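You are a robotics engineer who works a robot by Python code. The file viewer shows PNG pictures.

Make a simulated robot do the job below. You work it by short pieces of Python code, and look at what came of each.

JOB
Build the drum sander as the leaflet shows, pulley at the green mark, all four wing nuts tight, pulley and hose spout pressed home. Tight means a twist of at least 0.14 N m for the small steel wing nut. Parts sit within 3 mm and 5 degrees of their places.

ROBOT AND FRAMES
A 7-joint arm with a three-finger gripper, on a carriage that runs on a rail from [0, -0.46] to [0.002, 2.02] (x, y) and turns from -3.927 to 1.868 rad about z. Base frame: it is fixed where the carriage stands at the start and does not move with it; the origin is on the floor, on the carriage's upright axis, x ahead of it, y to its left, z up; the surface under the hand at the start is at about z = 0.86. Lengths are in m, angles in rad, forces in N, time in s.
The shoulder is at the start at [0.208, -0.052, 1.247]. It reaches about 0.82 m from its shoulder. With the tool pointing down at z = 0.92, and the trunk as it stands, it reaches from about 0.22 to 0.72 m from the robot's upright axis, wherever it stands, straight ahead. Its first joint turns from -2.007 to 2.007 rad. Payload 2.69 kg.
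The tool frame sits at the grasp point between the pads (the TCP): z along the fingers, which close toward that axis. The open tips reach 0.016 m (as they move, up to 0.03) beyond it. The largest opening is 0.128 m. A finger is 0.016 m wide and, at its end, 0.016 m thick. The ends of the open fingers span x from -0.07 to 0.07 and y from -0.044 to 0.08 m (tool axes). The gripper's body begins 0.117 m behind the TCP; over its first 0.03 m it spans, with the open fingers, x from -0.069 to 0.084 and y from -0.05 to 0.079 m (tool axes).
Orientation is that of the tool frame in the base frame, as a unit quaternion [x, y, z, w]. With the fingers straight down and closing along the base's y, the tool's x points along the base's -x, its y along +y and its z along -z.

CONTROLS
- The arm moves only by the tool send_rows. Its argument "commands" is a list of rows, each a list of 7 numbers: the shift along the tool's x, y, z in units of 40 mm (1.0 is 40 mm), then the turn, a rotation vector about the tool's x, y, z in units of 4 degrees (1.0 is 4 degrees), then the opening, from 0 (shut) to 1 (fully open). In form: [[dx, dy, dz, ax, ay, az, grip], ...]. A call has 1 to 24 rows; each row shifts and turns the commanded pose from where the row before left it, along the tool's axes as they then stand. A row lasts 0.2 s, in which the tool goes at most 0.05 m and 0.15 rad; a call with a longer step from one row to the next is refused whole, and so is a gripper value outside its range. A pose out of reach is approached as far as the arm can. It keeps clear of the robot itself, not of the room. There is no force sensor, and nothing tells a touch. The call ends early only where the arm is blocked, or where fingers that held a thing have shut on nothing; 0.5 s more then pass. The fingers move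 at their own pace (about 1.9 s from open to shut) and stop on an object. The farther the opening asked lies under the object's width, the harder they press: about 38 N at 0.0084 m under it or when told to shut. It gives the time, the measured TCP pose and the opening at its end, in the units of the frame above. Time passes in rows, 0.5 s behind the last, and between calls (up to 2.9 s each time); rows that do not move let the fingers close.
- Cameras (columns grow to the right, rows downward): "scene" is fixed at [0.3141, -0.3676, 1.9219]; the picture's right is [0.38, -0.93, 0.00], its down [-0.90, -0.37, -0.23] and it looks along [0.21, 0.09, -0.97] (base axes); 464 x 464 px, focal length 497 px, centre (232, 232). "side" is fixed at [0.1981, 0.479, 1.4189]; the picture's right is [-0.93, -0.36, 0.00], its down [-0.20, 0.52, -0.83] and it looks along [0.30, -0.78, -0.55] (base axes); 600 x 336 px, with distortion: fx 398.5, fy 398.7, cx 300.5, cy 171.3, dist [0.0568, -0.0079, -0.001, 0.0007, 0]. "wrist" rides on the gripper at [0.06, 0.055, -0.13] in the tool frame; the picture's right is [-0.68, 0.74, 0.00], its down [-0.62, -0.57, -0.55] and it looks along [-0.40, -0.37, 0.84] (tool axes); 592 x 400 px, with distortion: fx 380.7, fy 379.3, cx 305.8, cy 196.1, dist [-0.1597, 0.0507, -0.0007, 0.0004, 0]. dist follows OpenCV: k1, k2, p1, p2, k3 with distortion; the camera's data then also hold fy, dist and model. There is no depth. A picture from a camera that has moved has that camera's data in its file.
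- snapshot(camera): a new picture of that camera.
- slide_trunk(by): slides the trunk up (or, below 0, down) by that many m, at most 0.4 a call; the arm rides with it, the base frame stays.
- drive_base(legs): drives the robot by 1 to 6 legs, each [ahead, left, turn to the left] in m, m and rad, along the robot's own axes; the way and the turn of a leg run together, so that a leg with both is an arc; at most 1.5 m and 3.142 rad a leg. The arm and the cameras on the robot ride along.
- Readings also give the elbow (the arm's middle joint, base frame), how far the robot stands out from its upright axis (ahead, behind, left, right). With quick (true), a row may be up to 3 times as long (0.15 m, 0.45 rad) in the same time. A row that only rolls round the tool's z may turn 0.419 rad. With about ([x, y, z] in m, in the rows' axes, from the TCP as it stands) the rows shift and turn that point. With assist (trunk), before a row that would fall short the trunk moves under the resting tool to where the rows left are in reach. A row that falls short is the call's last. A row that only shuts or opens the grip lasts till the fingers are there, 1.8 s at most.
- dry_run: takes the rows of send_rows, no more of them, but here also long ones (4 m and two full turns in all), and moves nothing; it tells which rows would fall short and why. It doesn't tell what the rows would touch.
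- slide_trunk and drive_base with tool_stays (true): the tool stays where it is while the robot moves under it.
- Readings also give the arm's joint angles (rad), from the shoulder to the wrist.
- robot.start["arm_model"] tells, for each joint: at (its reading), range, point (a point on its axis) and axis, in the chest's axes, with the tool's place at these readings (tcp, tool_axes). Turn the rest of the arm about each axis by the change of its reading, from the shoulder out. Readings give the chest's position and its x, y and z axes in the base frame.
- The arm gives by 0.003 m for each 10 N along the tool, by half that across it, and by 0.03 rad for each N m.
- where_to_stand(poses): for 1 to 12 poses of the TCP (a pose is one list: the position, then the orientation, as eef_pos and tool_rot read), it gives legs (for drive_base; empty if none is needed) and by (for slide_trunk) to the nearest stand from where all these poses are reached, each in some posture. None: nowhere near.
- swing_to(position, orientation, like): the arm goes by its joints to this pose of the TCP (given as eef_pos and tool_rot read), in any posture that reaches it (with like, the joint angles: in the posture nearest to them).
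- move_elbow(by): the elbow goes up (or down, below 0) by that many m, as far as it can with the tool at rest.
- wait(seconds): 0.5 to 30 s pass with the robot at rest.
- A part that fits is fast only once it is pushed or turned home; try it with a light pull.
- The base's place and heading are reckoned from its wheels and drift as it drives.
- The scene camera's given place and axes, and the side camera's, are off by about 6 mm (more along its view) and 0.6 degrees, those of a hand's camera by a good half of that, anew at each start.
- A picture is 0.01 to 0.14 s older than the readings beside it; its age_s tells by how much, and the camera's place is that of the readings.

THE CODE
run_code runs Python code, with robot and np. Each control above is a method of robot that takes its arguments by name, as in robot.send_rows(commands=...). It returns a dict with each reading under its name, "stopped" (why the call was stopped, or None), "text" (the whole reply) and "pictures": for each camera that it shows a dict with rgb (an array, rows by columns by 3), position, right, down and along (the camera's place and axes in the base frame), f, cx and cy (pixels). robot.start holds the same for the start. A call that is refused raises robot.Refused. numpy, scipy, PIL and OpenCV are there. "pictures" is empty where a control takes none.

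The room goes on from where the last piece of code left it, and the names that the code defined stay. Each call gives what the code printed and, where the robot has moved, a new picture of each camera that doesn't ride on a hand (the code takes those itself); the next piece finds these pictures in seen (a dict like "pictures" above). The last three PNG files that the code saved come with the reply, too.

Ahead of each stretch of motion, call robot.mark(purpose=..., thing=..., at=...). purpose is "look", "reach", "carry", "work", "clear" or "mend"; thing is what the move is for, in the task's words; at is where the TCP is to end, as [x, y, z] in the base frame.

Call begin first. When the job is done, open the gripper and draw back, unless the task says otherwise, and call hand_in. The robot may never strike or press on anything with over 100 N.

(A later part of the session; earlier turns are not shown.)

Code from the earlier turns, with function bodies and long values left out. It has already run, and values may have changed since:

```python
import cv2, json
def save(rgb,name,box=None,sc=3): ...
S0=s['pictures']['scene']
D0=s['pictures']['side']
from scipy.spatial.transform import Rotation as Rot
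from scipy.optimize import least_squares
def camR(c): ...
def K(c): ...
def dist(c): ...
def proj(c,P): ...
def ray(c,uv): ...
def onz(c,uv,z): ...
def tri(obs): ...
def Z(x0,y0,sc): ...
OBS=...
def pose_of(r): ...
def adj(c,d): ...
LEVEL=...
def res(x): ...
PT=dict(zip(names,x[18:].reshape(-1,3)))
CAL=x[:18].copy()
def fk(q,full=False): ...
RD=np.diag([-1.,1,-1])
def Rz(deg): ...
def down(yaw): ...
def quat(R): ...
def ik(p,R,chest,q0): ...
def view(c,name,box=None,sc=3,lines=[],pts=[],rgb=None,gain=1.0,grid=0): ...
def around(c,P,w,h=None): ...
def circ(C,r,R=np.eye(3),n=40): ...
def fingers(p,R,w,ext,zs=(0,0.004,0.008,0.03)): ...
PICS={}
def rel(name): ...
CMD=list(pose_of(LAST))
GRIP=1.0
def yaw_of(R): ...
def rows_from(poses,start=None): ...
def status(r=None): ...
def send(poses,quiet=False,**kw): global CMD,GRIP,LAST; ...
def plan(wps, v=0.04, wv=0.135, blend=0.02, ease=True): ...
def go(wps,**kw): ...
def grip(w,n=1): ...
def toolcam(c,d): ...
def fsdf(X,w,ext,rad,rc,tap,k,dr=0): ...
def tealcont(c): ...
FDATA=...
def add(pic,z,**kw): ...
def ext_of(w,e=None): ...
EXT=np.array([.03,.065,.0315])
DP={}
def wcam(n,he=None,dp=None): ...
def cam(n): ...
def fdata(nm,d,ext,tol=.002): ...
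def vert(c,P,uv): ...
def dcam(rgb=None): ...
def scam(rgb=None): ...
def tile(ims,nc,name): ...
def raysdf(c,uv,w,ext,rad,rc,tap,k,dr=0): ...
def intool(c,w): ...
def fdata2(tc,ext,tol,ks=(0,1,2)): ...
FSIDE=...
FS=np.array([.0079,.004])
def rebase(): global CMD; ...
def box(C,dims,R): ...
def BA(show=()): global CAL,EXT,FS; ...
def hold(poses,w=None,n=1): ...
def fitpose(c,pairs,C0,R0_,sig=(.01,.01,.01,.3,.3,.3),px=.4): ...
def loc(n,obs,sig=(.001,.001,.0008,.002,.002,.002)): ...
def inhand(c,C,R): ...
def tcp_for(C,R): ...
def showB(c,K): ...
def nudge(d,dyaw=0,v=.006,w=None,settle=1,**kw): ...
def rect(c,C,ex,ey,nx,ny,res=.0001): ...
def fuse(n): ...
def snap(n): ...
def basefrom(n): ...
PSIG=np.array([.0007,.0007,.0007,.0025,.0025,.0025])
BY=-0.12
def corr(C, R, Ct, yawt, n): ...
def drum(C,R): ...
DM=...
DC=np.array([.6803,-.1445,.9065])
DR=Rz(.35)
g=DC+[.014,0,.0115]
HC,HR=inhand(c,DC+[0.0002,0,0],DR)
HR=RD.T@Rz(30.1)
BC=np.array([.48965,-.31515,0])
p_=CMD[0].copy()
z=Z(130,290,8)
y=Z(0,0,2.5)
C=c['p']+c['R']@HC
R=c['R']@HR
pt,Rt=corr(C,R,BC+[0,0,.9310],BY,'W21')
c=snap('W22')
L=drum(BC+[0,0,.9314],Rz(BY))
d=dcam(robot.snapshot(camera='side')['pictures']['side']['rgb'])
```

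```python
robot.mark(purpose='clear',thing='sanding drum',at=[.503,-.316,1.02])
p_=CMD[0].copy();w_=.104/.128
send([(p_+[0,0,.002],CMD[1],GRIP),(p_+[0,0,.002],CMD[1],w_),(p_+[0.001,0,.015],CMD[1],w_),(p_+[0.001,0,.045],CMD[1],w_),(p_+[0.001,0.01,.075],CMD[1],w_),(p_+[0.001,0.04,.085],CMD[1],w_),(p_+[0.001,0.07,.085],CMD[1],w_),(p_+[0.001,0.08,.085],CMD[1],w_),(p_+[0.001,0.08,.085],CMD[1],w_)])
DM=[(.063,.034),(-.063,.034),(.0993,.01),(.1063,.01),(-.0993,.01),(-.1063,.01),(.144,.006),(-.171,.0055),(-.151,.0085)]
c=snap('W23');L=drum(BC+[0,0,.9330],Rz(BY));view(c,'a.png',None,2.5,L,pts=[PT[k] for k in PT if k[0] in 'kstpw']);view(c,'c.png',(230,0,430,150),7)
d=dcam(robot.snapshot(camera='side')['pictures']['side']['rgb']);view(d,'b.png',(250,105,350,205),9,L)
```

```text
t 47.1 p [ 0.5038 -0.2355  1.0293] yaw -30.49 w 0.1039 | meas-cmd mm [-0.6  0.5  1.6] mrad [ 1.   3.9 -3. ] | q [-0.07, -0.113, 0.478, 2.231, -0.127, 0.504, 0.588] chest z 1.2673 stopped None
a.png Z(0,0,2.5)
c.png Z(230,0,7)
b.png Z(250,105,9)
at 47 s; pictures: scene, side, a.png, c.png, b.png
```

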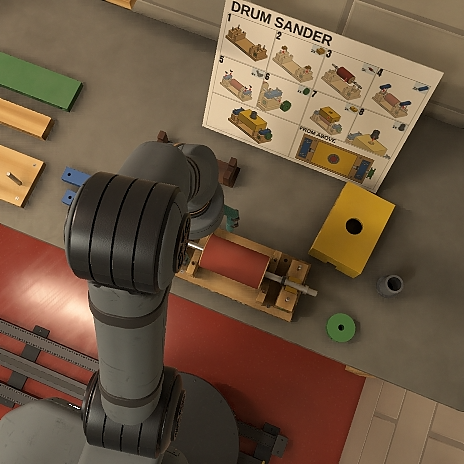

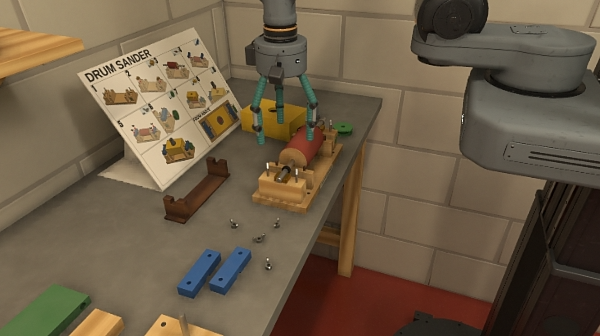

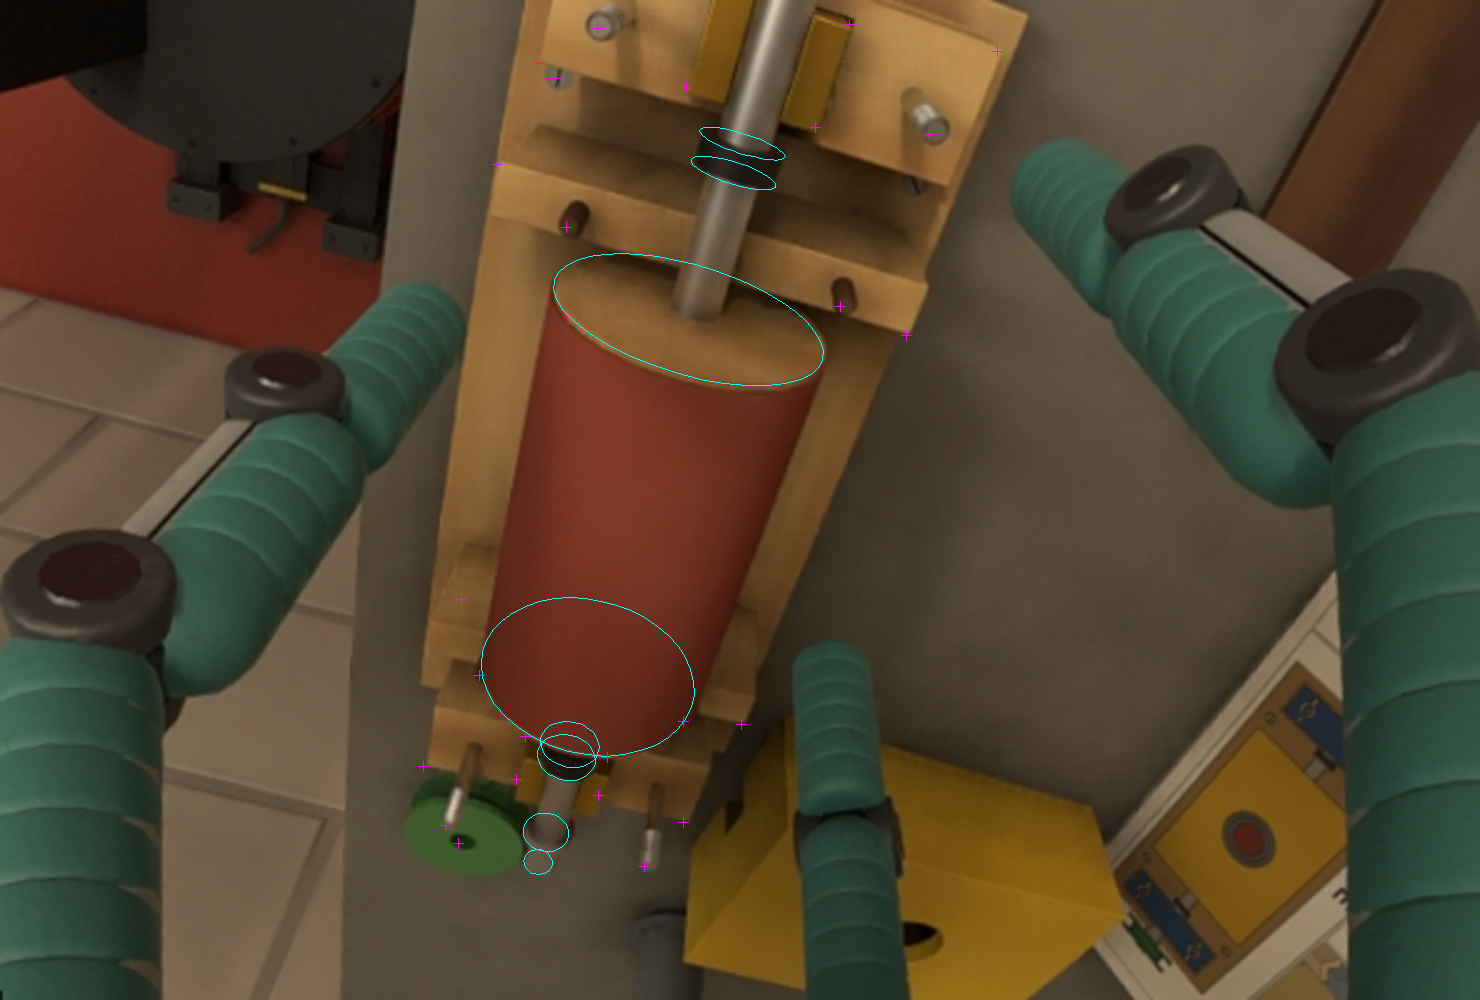

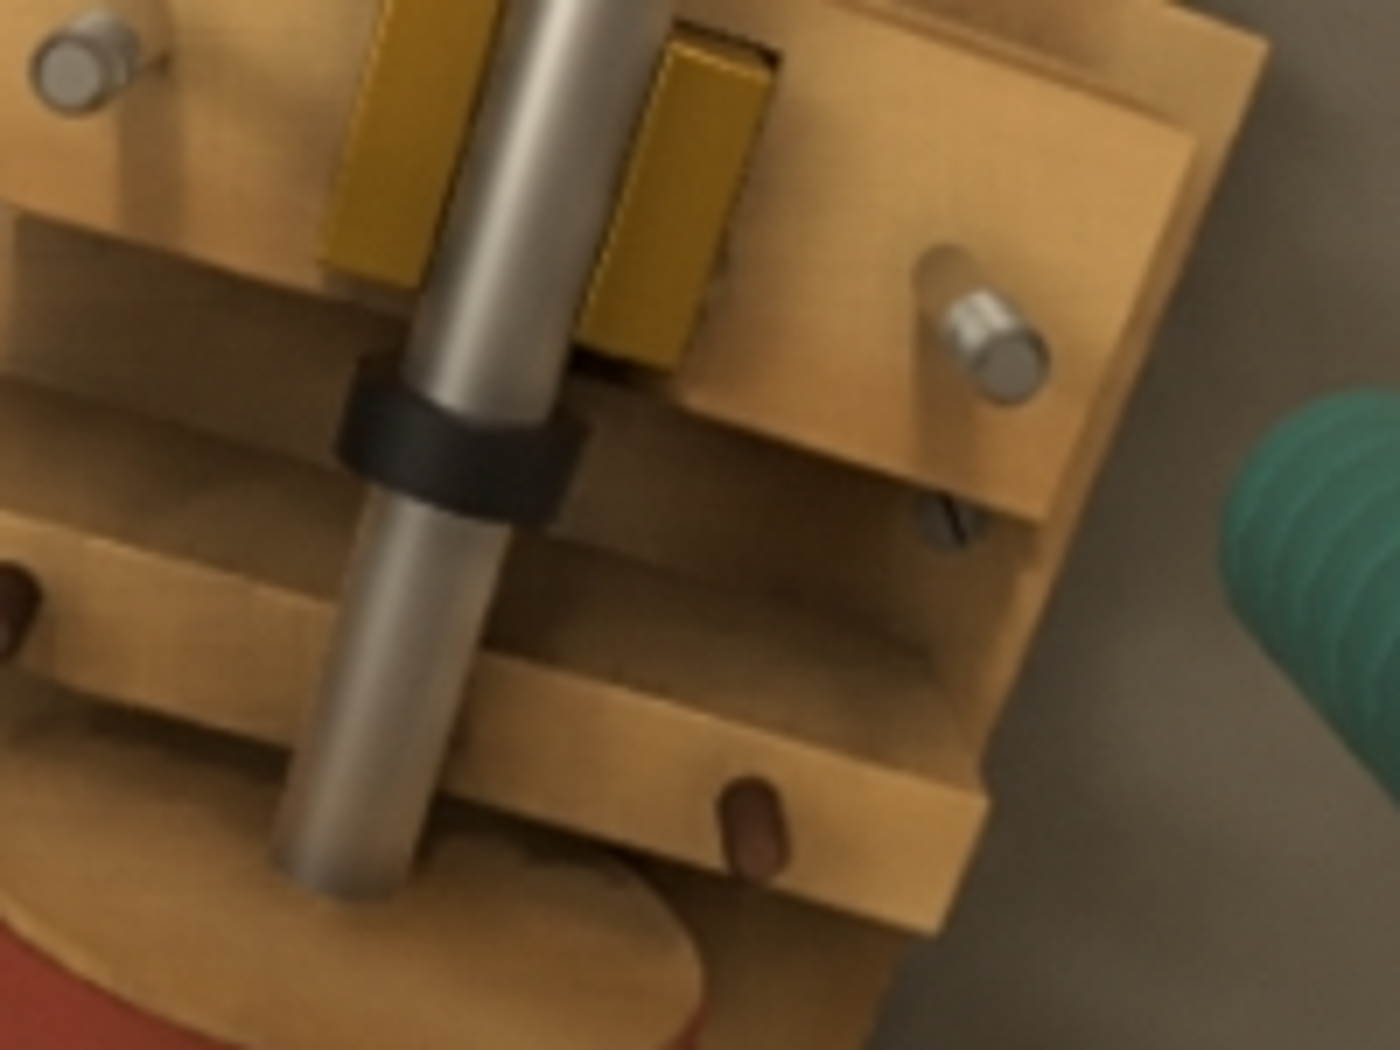

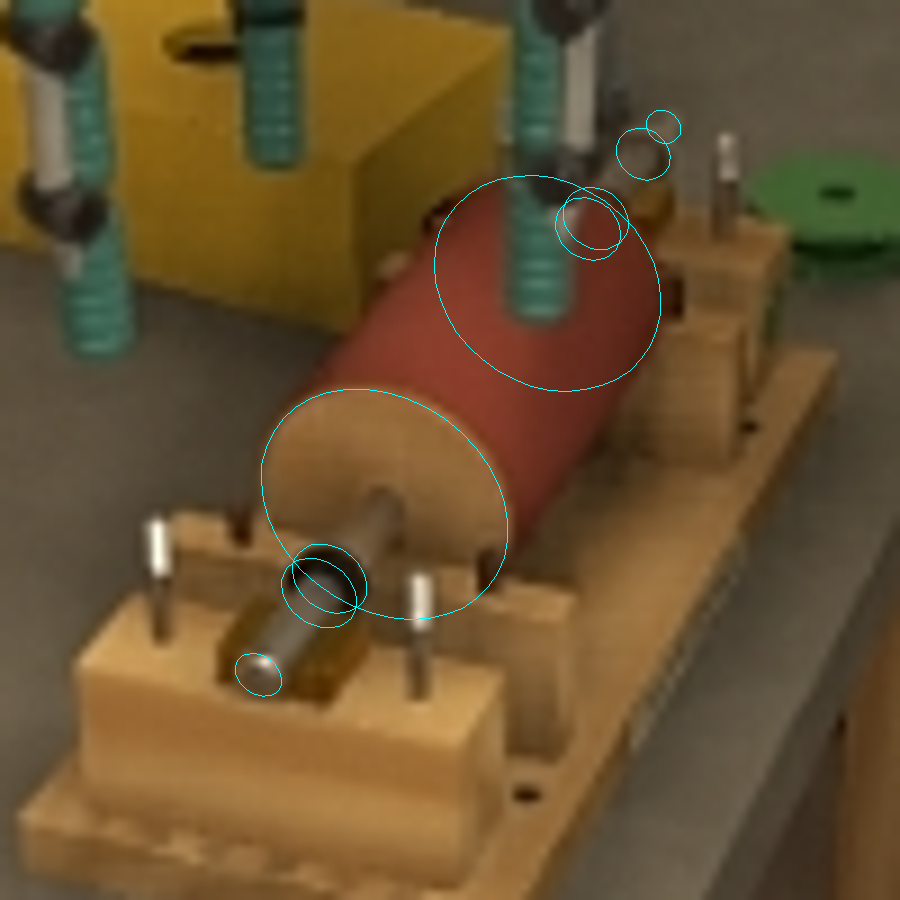

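```python
z=Z(230,0,7);y=Z(0,0,2.5)
c=loc('W23',[('sLN',z(73,74)),('sLF',z(1009,365)),('pLF',z(758,851)),('wL_RF',z(936,937)),('tL_LF',z(1194,135)),('bLF',z(1272,41)),('kL_LF',z(782,53)),('sRN',y(451,819)),('sRF',y(650,862)),('pul',y(462,842)),('h4',y(1124,917)),('h2',y(684,961))])
print('bearing top',tri([(c,z(772,72)),(cam('W12'),Z(130,20,4)(786,404))])[0] if 0 else '')
print('collar top edges',onz(c,[z(470,423),z(445,510)],.9445),'drum face',onz(c,z(345,897),.9405))
c1=np.array([.54475,.0643,.8803]);yc=91.1;Rg=down(yc-120)
ux=Rz(yc)@[1,0,0];uy=Rz(yc)@[0,1,0]   # uy points to -x (toward the single finger)
g=c1-.0087*uy-.005*ux;g[2]=.8803-.0095+.030
robot.mark(purpose='reach',thing='first blue cap',at=list(g));basefrom('W23')
send(hold(plan([(CMD[0]+[.005,.08,0],None,.09),(g+[0,-.03,.075],Rg,.0505),(g+[0,0,.022],Rg,.0505)],blend=.025)))
CD=(.096,.030,.020)
def capL(C,R): return box(C-R@[0,0,.02],CD,R)[:2]+[circ(C+R@[s_*.034,0,0],.0038,R) for s_ in(1,-1)]
c=snap('W24');view(c,'a.png',(120,0,460,300),4.5,capL(c1,Rz(yc))+capL(np.array([.49585,.0391,.8803]),Rz(88.1)),gain=1.3)
```

```text
loc W23 [-0.67 -0.72  0.43 -1.95  1.83 -1.59] res [ 0.5 -0.3 -0.2  0.3 -0.3 -0.4  0.4 -0.7  0.2 -0.1 -0.2  0.4 -0.1  0.9 -0.5  1.5 -0.7  0.6  0.1 -0.4  0.7 -0.5 -0.1 -0.3]
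bearing top 
collar top edges [[ 0.4891 -0.2088  0.9445]
 [ 0.4892 -0.2159  0.9445]] drum face [ 0.4905 -0.2514  0.9405]
t 49.6 p [0.5524 0.0604 0.9223] yaw -28.96 w 0.05 | meas-cmd mm [-1.1  0.9 -0.5] mrad [-1.9  0.5 -1.1] | q [-0.517, -0.155, 1.141, 1.283, -0.222, 0.836, 0.96] chest z 1.2673 stopped None
a.png Z(120,0,4.5)
at 50 s; pictures: scene, side, a.png
```

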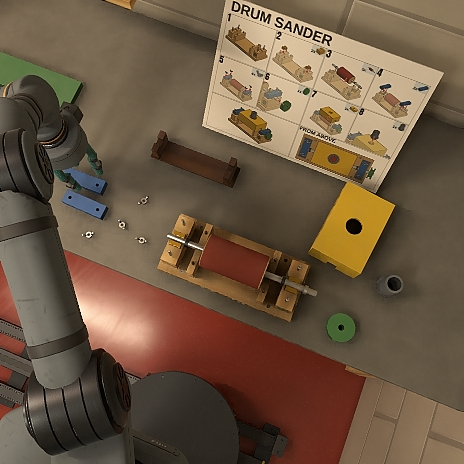

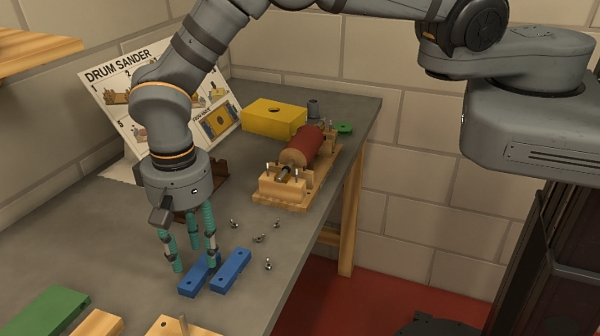

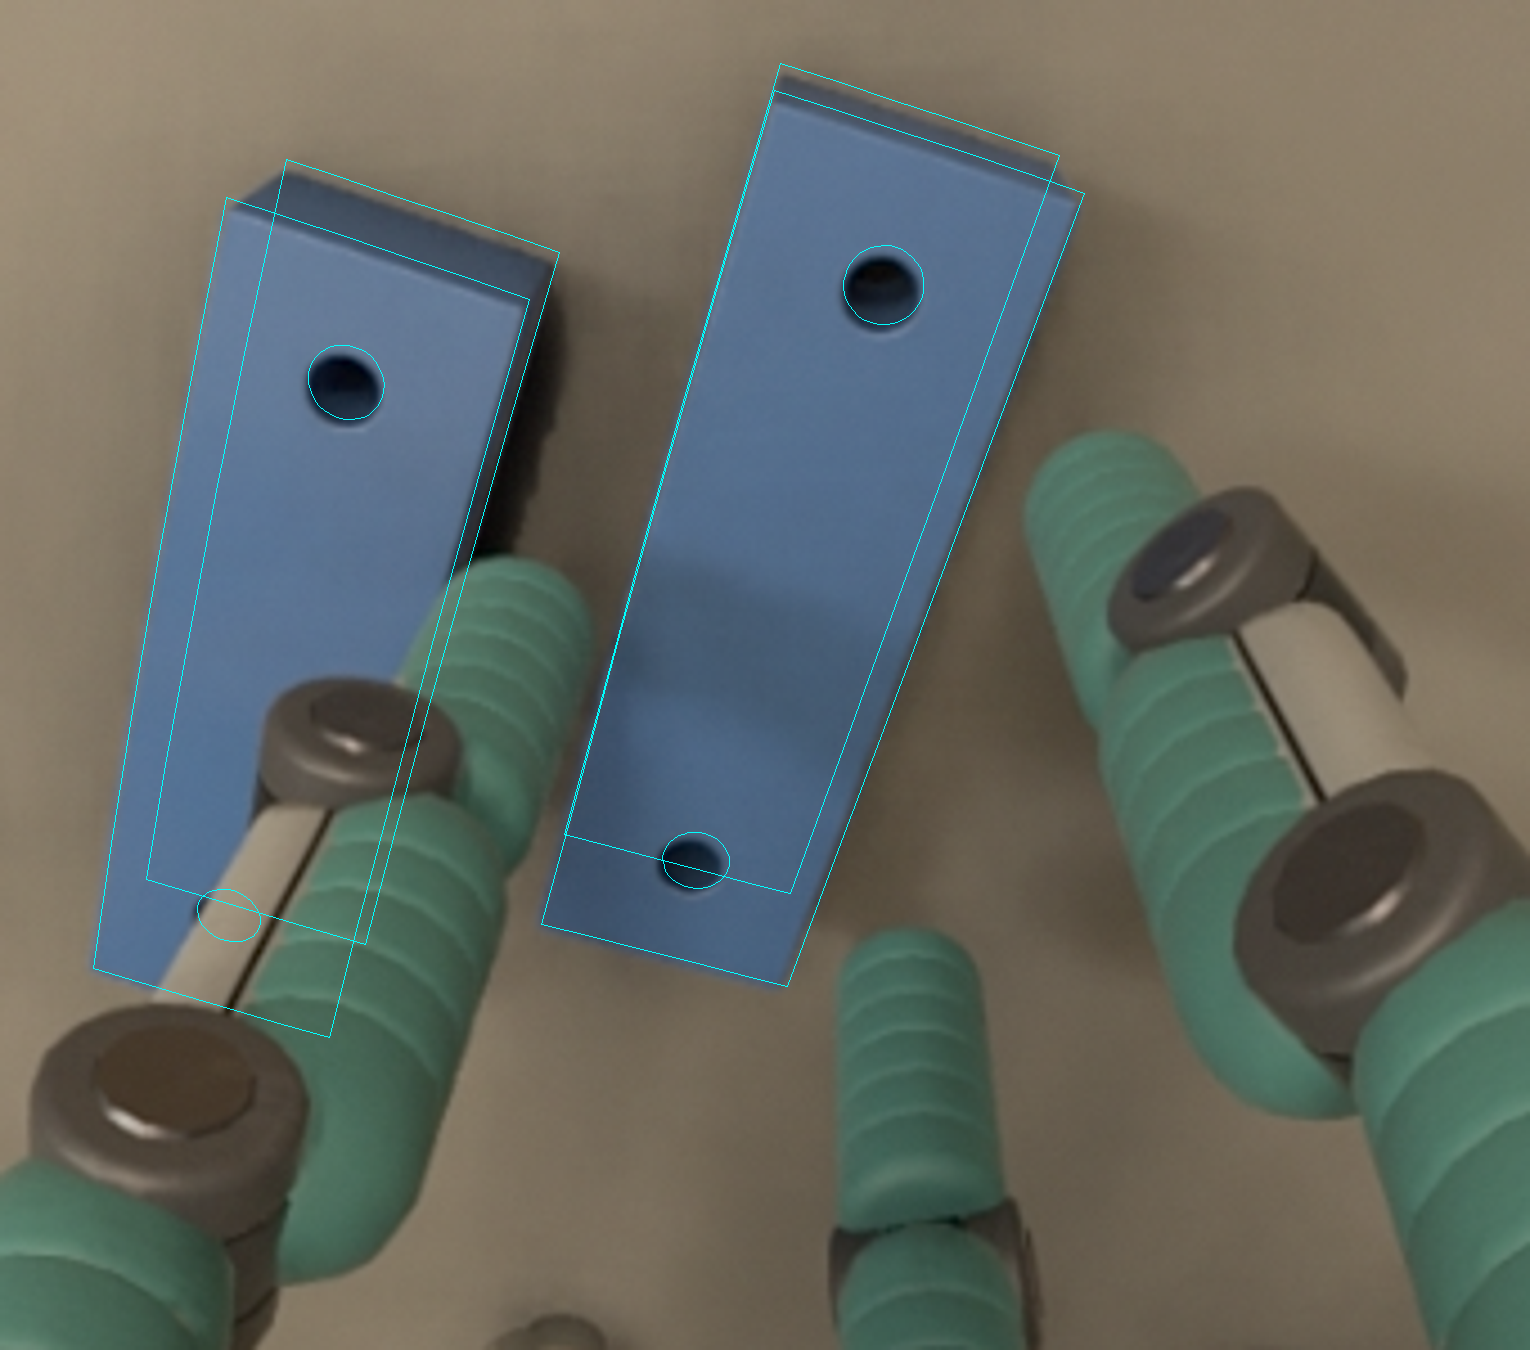

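```python
z=Z(120,0,4.5)
c=loc('W24',[('c1L',z(882,295)),('c1R',z(693,866)),('c2L',z(344,390))]);basefrom('W24')
P=plan([(g+[0,0,.012],Rg,None),(g,Rg,None)],v=.011,blend=.004)
send(P+[(g,Rg,GRIP),(g+.001*uy,Rg,.038/.128),(g+.001*uy,Rg,.038/.128)])
c=snap('W25');view(c,'a.png',(140,0,440,280),4.5,capL(c1,Rz(yc))[1:],gain=1.3,pts=[PT['c2L']])
```

```text
loc W24 [-0.02  0.99  0.34 -0.38 -0.06  0.76] res [-0.2 -0.5  0.   0.4  0.2  0.1]
t 51.3 p [0.5528 0.0585 0.9006] yaw -28.96 w 0.0437 | meas-cmd mm [ 0.3 -0.9 -0.2] mrad [ 0.   0.  -1.1] | q [-0.515, -0.15, 1.201, 1.255, -0.208, 0.803, 0.96] chest z 1.2673 stopped None
a.png Z(140,0,4.5)
at 51 s; pictures: scene, side, a.png
```

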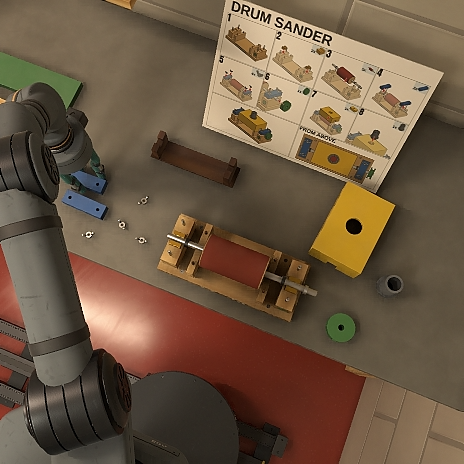

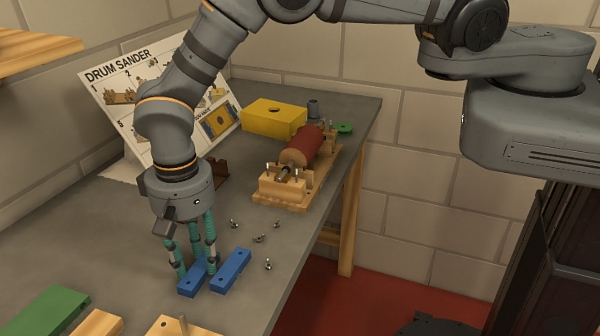

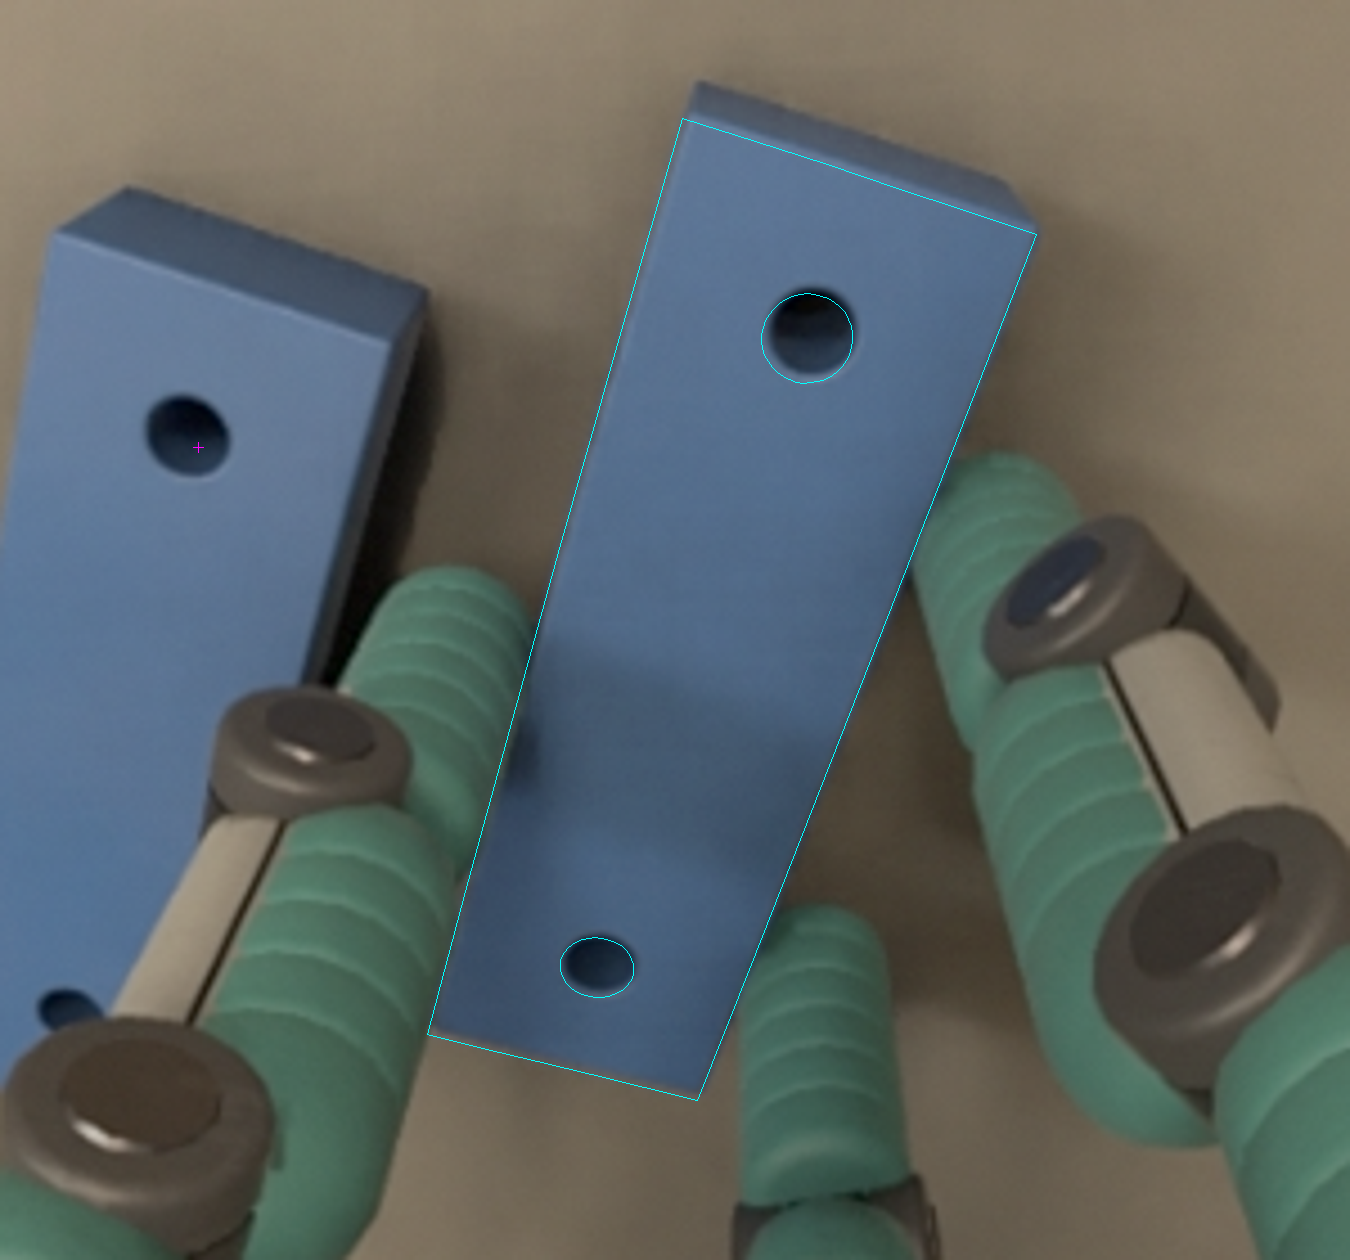

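```python
z=Z(140,0,4.5)
def capfit(c,z,h1,h2,cs,C0,R0_,sig=(.01,.01,.0005,.01,.01,.3)):
    M=[(.048,.015,0),(.048,-.015,0),(-.048,-.015,0),(-.048,.015,0),(.048,.015,-.02),(.048,-.015,-.02)]
    return fitpose(c,[((.034,0,0),z(*h1))]*2+[((-.034,0,0),z(*h2))]*2+[(m,z(*u)) for m,u in zip(M,cs) if u],C0,R0_,sig)
C,R=capfit(c,z,(811,334),(598,963),[(686,114),(1039,229),(699,1095),(430,1027),(700,78),(1008,181)],c1,Rz(yc))
HC,HR=inhand(c,C,R);HR=RD.T@Rz(Rot.from_matrix(R).as_euler('xyz',degrees=True)[2]-yaw_of(c['R']));print(HC)
SL=(PT['sLN']+PT['sLF'])/2;SR=(PT['sRN']+PT['sRF'])/2;print(SL,SR)
pt,Rt=tcp_for([SL[0],SL[1],.9808],Rz(BY));p_=CMD[0].copy()
robot.mark(purpose='carry',thing='first blue cap',at=list(pt-[0,0,.026]))
send(hold(plan([(p_+[0,0,.04],None,None),([.525,-.06,1.02],down(-80),None),(pt+[0,0.01,.025],Rt,None),(pt,Rt,None)],v=.035,blend=.02)))
c=snap('W26');view(c,'a.png',(140,0,440,280),4.5,capL(c['p']+c['R']@HC,c['R']@HR)[2:],gain=1.3);view(c,'b.png',None,2.5,pts=[PT[k] for k in PT if k[0] in 'kstpwbn'])
```

```text
fit C [0.5448 0.0648 0.8801] eul [-0.34 -0.3  91.01] res px [-0.1 -0.1 -0.1 -0.1  0.2 -0.2  0.2 -0.2  0.1 -0.4  0.3  0.3  0.1 -0.  -0.2  0.2 -1.2  0.   0.2  0.5]
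[0.0097 0.0013 0.0206]
[ 0.49   -0.1904  0.9572] [ 0.4894 -0.4402  0.9573]
t 55.0 p [ 0.4847 -0.2009  1.002 ] yaw -120.00 w 0.0437 | meas-cmd mm [ 0.7 -2.7  0.6] mrad [ 1.  -1.7  1. ] | q [-0.393, 0.251, 0.546, 2.297, -0.082, 0.34, 2.15] chest z 1.2673 stopped None
a.png Z(140,0,4.5)
b.png Z(0,0,2.5)
at 55 s; pictures: scene, side, a.png, b.png
```

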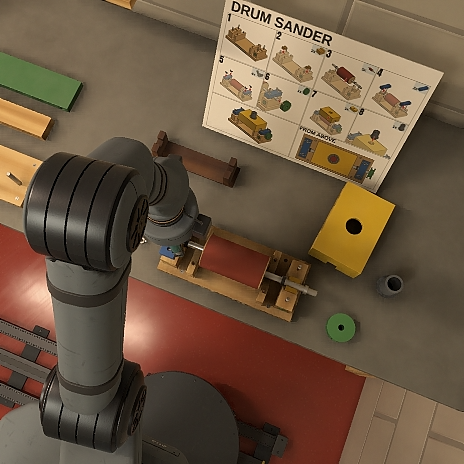

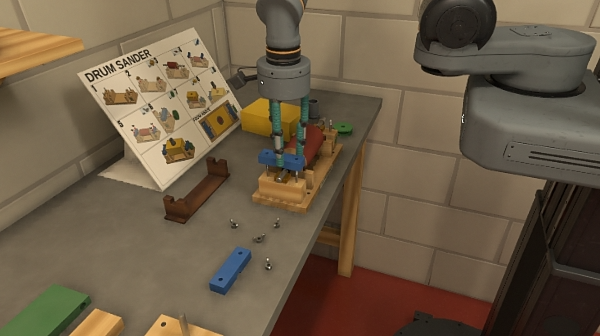

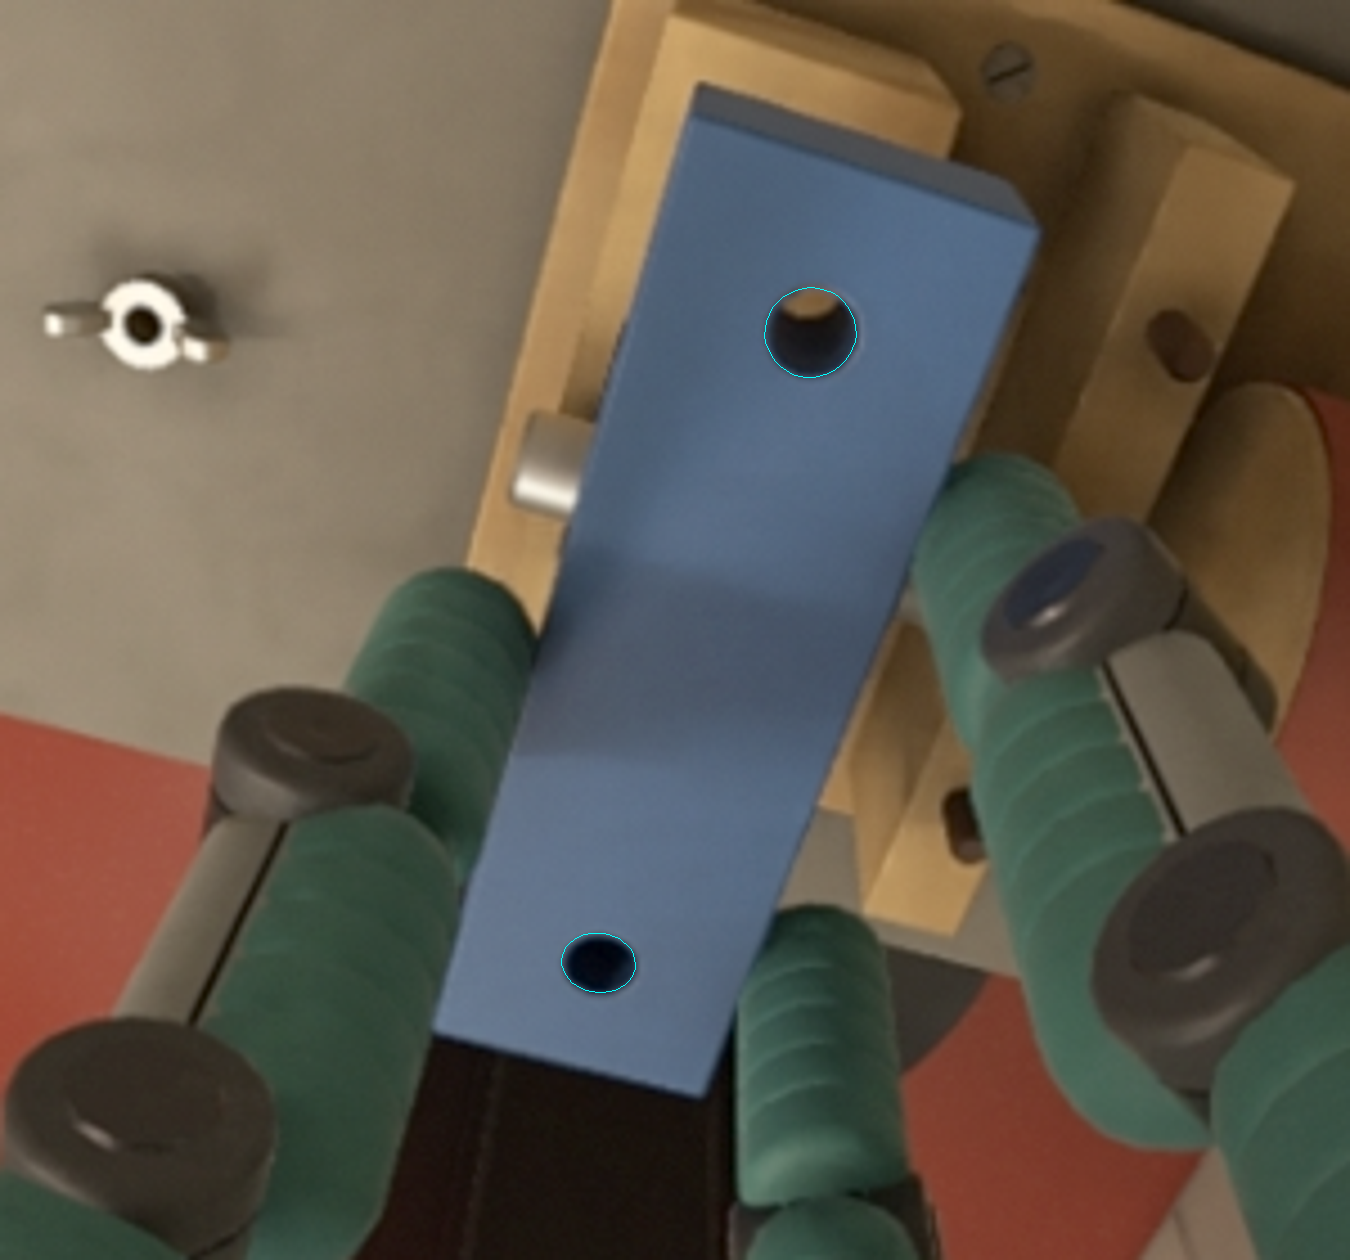

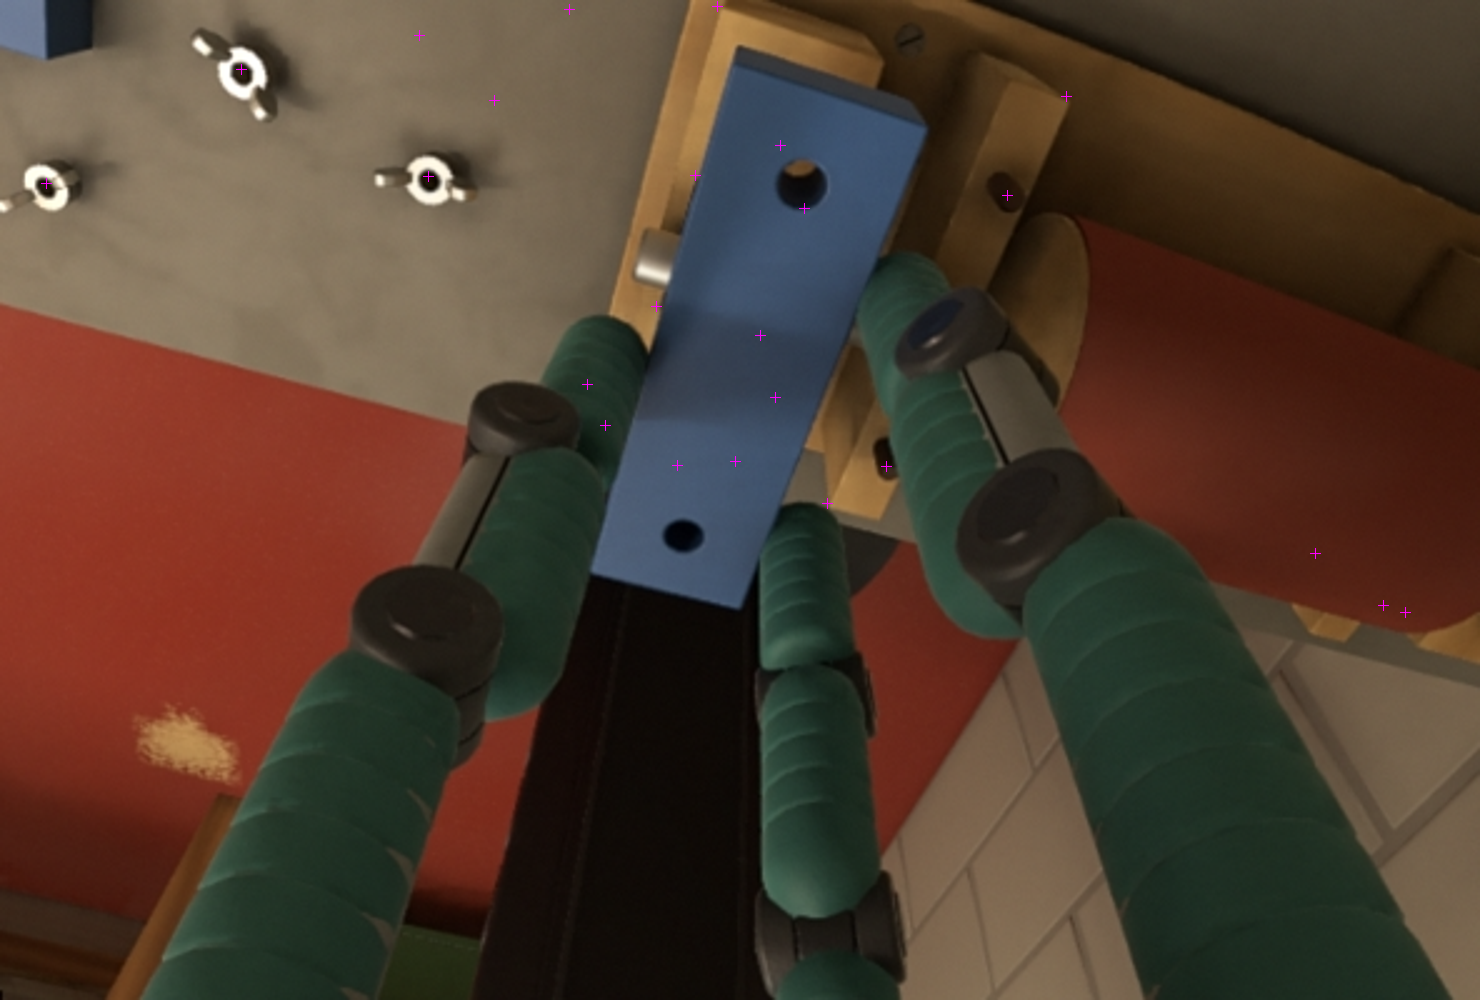

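```python
import time
z=Z(140,0,4.5);y=Z(0,0,2.5)
add('W26',z,n3=(143,324),pLF=(1189,357),pLN=(968,843),tL_LF=(665,14),tL_RF=(963,111),wL_RF=(1296,180),wL_LF=(1188,143),wL_RN=(951,936),scLF=(1008,71))
add('W26',y,n2=(46,187),n1=(242,73))
print({k:proj(c,PT[k])*2.5 for k in ['n1','n2','n3','n4']})
```

```text
{'n1': array([[ 347.5067, -190.344 ]]), 'n2': array([[241.0102,  69.5943]]), 'n3': array([[428.1588, 176.7746]]), 'n4': array([[ 46.0382, 183.1943]])}
at 55 s; pictures: none, as the robot has not moved
```

```python
OBS['n1'].pop('W26');add('W26',y,n4=(46,187),n2=(242,73))
add('W23',Z(230,0,7),tL_RF=(1040,524),wL_LF=(991,798));add('W6',Z(160,60,5),wL_LF=(666,813),wL_RN=(49,108));add('W7',Z(130,20,4),wL_RN=(59,272))
add('W15',Z(130,0,4.5),scRF=(1235,440),wR_LF=(1479,377),tR_LF=(1246,627),tR_LN=(499,219));add('W16',Z(130,0,4),scRF=(1134,459),wR_LF=(1395,412),tR_LF=(1155,660),tR_LN=(380,266))
SYM=[(['sLF','sLN','sRF','sRN'],.0001),(['pLF','pLN','pRF','pRN'],.0001),(['scLF','scLN','scRF','scRN'],.00015),(['tL_LF','tL_LN','tR_RF','tR_RN'],.0002),(['tL_RF','tL_RN','tR_LF','tR_LN'],.0002),(['wL_LF','wL_LN','wR_RF'],.0002),(['wL_RF','wL_RN','wR_LF'],.0002),(['kL_LF','kL_LN','kR_RN'],.0002),(['kL_RF','kL_RN','kR_LN'],.0002)]
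def baseframe(g):
    A=np.array([g(k) for k in SYM[0][0]+SYM[1][0]]);C=A.mean(0);C[2]=0;e=A[[0,1,4,5]].mean(0)-A[[2,3,6,7]].mean(0);return C,np.degrees(np.arctan2(-e[0],e[1]))
def BA(show=()):
    global CAL,EXT,FS
    names=[k for k in OBS if len(OBS[k])>=2];pics=sorted({c for k in names for c in OBS[k]}-{'S','D'});NI={k:i for i,k in enumerate(names)}
    P0=np.array([PT[k] if k in PT else tri([(cam(c),uv) for c,uv in OBS[k].items()])[0] for k in names]);o=23+6*len(pics)
    IDX={cn:[i for i,k in enumerate(names) if cn in OBS[k]] for cn in pics+['S','D']};UV={cn:np.array([OBS[names[i]][cn] for i in IDX[cn]]) for cn in IDX}
    cache={}
    def memo(tag,a,f):
        key=(tag,a.tobytes())
        if key not in cache: cache[key]=f()
        return cache[key]
    def cp(cn,x):
        if cn=='S': return x[:6]
        if cn=='D': return x[6:12]
        j=23+6*pics.index(cn);return np.r_[x[12:18],x[j:j+6]]
    def gc(cn,x):
        a=cp(cn,x);return memo(cn,a,lambda:adj(S0,a) if cn=='S' else adj(D0,a) if cn=='D' else wcam(cn,a[:6],a[6:]))
    def fres(x):
        r=[memo('f',x[12:23],lambda:np.concatenate([raysdf(toolcam(PICS[n],x[12:18]),FDATA[n][k][::6],PICS[n]['w'],ext_of(PICS[n]['w'],x[18:21]),x[21],x[22],0,k)[0]/.0004 for n in FDATA for k in range(3)]))]
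        for n in FSIDE:
            def f():
                tc=intool(gc('D',x),gc(n,x));return np.concatenate([raysdf(tc,FSIDE[n][k][::3],tc['w'],ext_of(tc['w'],x[18:21]),x[21],x[22],0,k)[0]/.0007 for k in range(3)])
            r.append(memo('s'+n,np.r_[x[6:12],x[18:23],cp(n,x)[6:]],f))
        return np.concatenate(r)
    def res(x):
        P=x[o:].reshape(-1,3);r=[memo('p'+cn,np.r_[cp(cn,x),P[IDX[cn]].ravel()],lambda:((proj(gc(cn,x),P[IDX[cn]])-UV[cn])/0.4).ravel()) for cn in IDX]
        sg=np.array([.004,.004,.008,.007,.007,.007]);r+=[x[:6]/sg,x[6:12]/sg,x[12:18]/(sg*.6),(x[18:23]-[.03,.065,.0315,.008,.004])/[.0004,.02,.01,.001,.0003],[(ext_of(.128,x[18:21])-.016)/.0004],fres(x)]
        for i,n in enumerate(pics): r.append(x[23+6*i:29+6*i]/(PSIG*[1,3 if n=='W0' else 1,1,1,1,1]))
        for L in LEVEL:
            z=np.array([P[NI[k],2] for k in L if k in NI]);r.append((z-z.mean())/0.0003)
        C,yw=baseframe(lambda k:P[NI[k]]);Rb=Rz(yw)
        for L,sg in SYM:
            A=abs((P[[NI[k] for k in L if k in NI]]-C)@Rb);r.append(((A-A.mean(0))/sg).ravel())
        return np.concatenate(r)
    x0=np.r_[CAL,EXT,FS,np.concatenate([DP.get(n,np.zeros(6)) for n in pics]),P0.ravel()]
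    r=least_squares(res,x0,loss='soft_l1',f_scale=1.5,x_scale=.001,max_nfev=10);x=r.x
    CAL=x[:18].copy();EXT=x[18:21].copy();FS=x[21:23].copy();PT.update(zip(names,x[o:].reshape(-1,3)))
    for i,n in enumerate(pics): DP[n]=x[23+6*i:29+6*i].copy()
    sd=np.sqrt(np.abs(np.diag(np.linalg.pinv(r.jac.T@r.jac))))
    print(CAL[12:],'sd',sd[12:18],'rms',np.sqrt((r.fun**2).mean()))
    for cn in IDX:
        e=proj(cam(cn),[PT[names[i]] for i in IDX[cn]])-UV[cn]
        for i,ee in zip(IDX[cn],e):
            if np.linalg.norm(ee)>1.2: print(' bad',cn,names[i],ee.round(1))
    for k in names:
        if k.startswith(tuple(show)): print(k,PT[k])
t=time.time();BA(('sL','sR','n','pul','spt'));print(time.time()-t)
BC,BY=baseframe(PT.get);print(BC,BY,DP['W26'])
for L,_ in SYM: print(L[0],abs((np.array([PT[k] for k in L])-BC)@Rz(BY)).mean(0))
c=cam('W26');z=Z(140,0,4.5)
C,R=capfit(c,z,(811,333),(599,964),[(686,114),(1040,229),(703,1098),(430,1028),(699,80),(1008,181)],c['p']+c['R']@HC,c['R']@HR)
print('far',(C+R@[.034,0,-.02]-PT['sLF'])*1e3,'near',(C+R@[-.034,0,-.02]-PT['sLN'])*1e3)
```

```text
[-0.0007 -0.002   0.0058  0.0019 -0.0006 -0.0037] sd [0.0002 0.0003 0.0004 0.0013 0.0012 0.0009] rms 0.6621021882700231
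 bad W2 sLF [-0.4 -1.1]
 bad W23 sRN [-0.2  1.3]
 bad W4 bLN [ 0.4 -1.1]
sLF [ 0.5237 -0.1903  0.9572]
sLN [ 0.4558 -0.1903  0.9573]
sRF [ 0.5234 -0.4403  0.9573]
sRN [ 0.4554 -0.4402  0.9573]
spt [ 0.5702 -0.6332  0.9129]
pul [ 0.4522 -0.5664  0.8785]
n1 [ 0.5527 -0.0757  0.8672]
n2 [ 0.4849 -0.0544  0.8673]
n3 [ 0.4695 -0.1085  0.8671]
n4 [0.4381 0.0032 0.8674]
3.617453098297119
[ 0.4896 -0.3153  0.    ] -0.0839237159287703 [ 0.0001  0.0005 -0.0007  0.     -0.0007 -0.0006]
sLF [0.034  0.125  0.9573]
pLF [0.0339 0.0758 0.9334]
Traceback (most recent call last):
  File "code52", line 55, in <module>
    for L,_ in SYM: print(L[0],abs((np.array([PT[k] for k in L])-BC)@Rz(BY)).mean(0))
                                              ~~^^^
KeyError: 'scLF'
at 55 s; pictures: none, as the robot has not moved
```

```python
for L,_ in SYM: print(L[0],abs((np.array([PT[k] for k in L if k in PT])-BC)@Rz(BY)).mean(0))
c=cam('W26');z=Z(140,0,4.5)
C,R=capfit(c,z,(811,333),(599,964),[(686,114),(1040,229),(703,1098),(430,1028),(699,80),(1008,181)],c['p']+c['R']@HC,c['R']@HR)
print('far',(C+R@[.034,0,-.02]-PT['sLF'])*1e3,'near',(C+R@[-.034,0,-.02]-PT['sLN'])*1e3)
```

```text
sLF [0.034  0.125  0.9573]
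pLF [0.0339 0.0758 0.9334]
scLF [0.052  0.097  0.8784]
tL_LF [0.0497 0.1418 0.9228]
tL_RF [0.0498 0.1082 0.9229]
wL_LF [0.0548 0.0827 0.923 ]
wL_RF [0.0549 0.0693 0.923 ]
kL_LF [0.0156 0.1373 0.923 ]
kL_RF [0.0156 0.1127 0.9229]
fit C [ 0.4905 -0.1927  0.9804] eul [-0.46 -0.07 -0.05] res px [-0.   0.  -0.   0.   0.2 -0.1  0.2 -0.1  0.1 -0.5  0.1  0.1 -0.5 -0.2  0.1  0.4 -0.9 -0.2  0.3  0.6]
far [ 0.7587 -2.5684  3.1733] near [ 0.6797 -2.573   3.0371]
at 55 s; pictures: none, as the robot has not moved
```

```python
def patch(c,u,h,up=5):
    t=np.arange(-h*up,h*up+1)/up;X,Y=np.meshgrid(t+u[0]-.5,t+u[1]-.5);return cv2.remap(c['rgb'],X.astype(np.float32),Y.astype(np.float32),cv2.INTER_CUBIC,borderMode=cv2.BORDER_REPLICATE).astype(np.float32)
def track(a,b,h=6,sr=7,skip=(),minc=.88,keep=False):
    ca,cb=cam(a),cam(b);obs=[];up=5
    for k in OBS:
        if a in OBS[k] and k in PT and k not in skip:
            u=OBS[k][a];P=onz(ca,u,PT[k][2]);v=proj(cb,P)[0]
            if not(h<v[0]<592-h and h<v[1]<400-h and h<u[1]): continue
            t=np.arange(-h*up,h*up+1)/up;X,Y=np.meshgrid(t+v[0],t+v[1]);U=proj(ca,onz(cb,np.c_[X.ravel(),Y.ravel()],P[2])).reshape(len(t),len(t),2).astype(np.float32)-.5
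            T=cv2.remap(ca['rgb'],U[...,0],U[...,1],cv2.INTER_CUBIC,borderMode=cv2.BORDER_REPLICATE).astype(np.float32)
            m=cv2.matchTemplate(patch(cb,v,h+sr),T,cv2.TM_CCOEFF_NORMED);_,mx,_,l=cv2.minMaxLoc(m)
            if mx>minc: obs.append((k if keep else PT[k],v+np.array(l)/up-sr))
    print('tracked',len(obs));return loc(b,obs)
pt,Rt=corr(C,R,[SL[0]-.0002,-.1902,.9788],BY,'W26')
send(hold([(pt+[0,0,.0008],Rt,GRIP),(pt,Rt,GRIP)]))
snap('W27');c=track('W26','W27');HC,HR=inhand(cam('W26'),C,R)
def caperr(c,sd):
    C=c['p']+c['R']@HC;R=c['R']@HR;H=sorted([C+R@[s_*.034,0,-.02] for s_ in(1,-1)],key=lambda p:p[0])
    print('near',(H[0]-PT['s'+sd+'N'])*1e3,'far',(H[1]-PT['s'+sd+'F'])*1e3);return C,R
C,R=caperr(c,'L');view(c,'a.png',(140,0,440,280),3.5,capL(C,R)[2:],gain=1.3,pts=[PT[k] for k in PT if k[0] in 'stpwn'])
```

```text
t 55.8 p [ 0.4839 -0.1973  1.0016] yaw -120.00 w 0.0437 | meas-cmd mm [0.2 0.5 2.1] mrad [ 1.  -1.7  1.6] | q [-0.4, 0.25, 0.553, 2.295, -0.082, 0.337, 2.159] chest z 1.2673 stopped None
tracked 8
loc W27 [ 0.12 -0.03 -1.55 -0.61 -0.44  0.67] res [ 0.3  0.2 -0.2  0.2  0.1  0.   0.1 -0.   0.  -0.  -0.3 -0.1 -0.  -0.2  0.2 -0.2]
near [0.1591 0.1407 2.0816] far [0.2382 0.2065 2.2008]
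a.png Z(140,0,3.5)
at 56 s; pictures: scene, side, a.png
```

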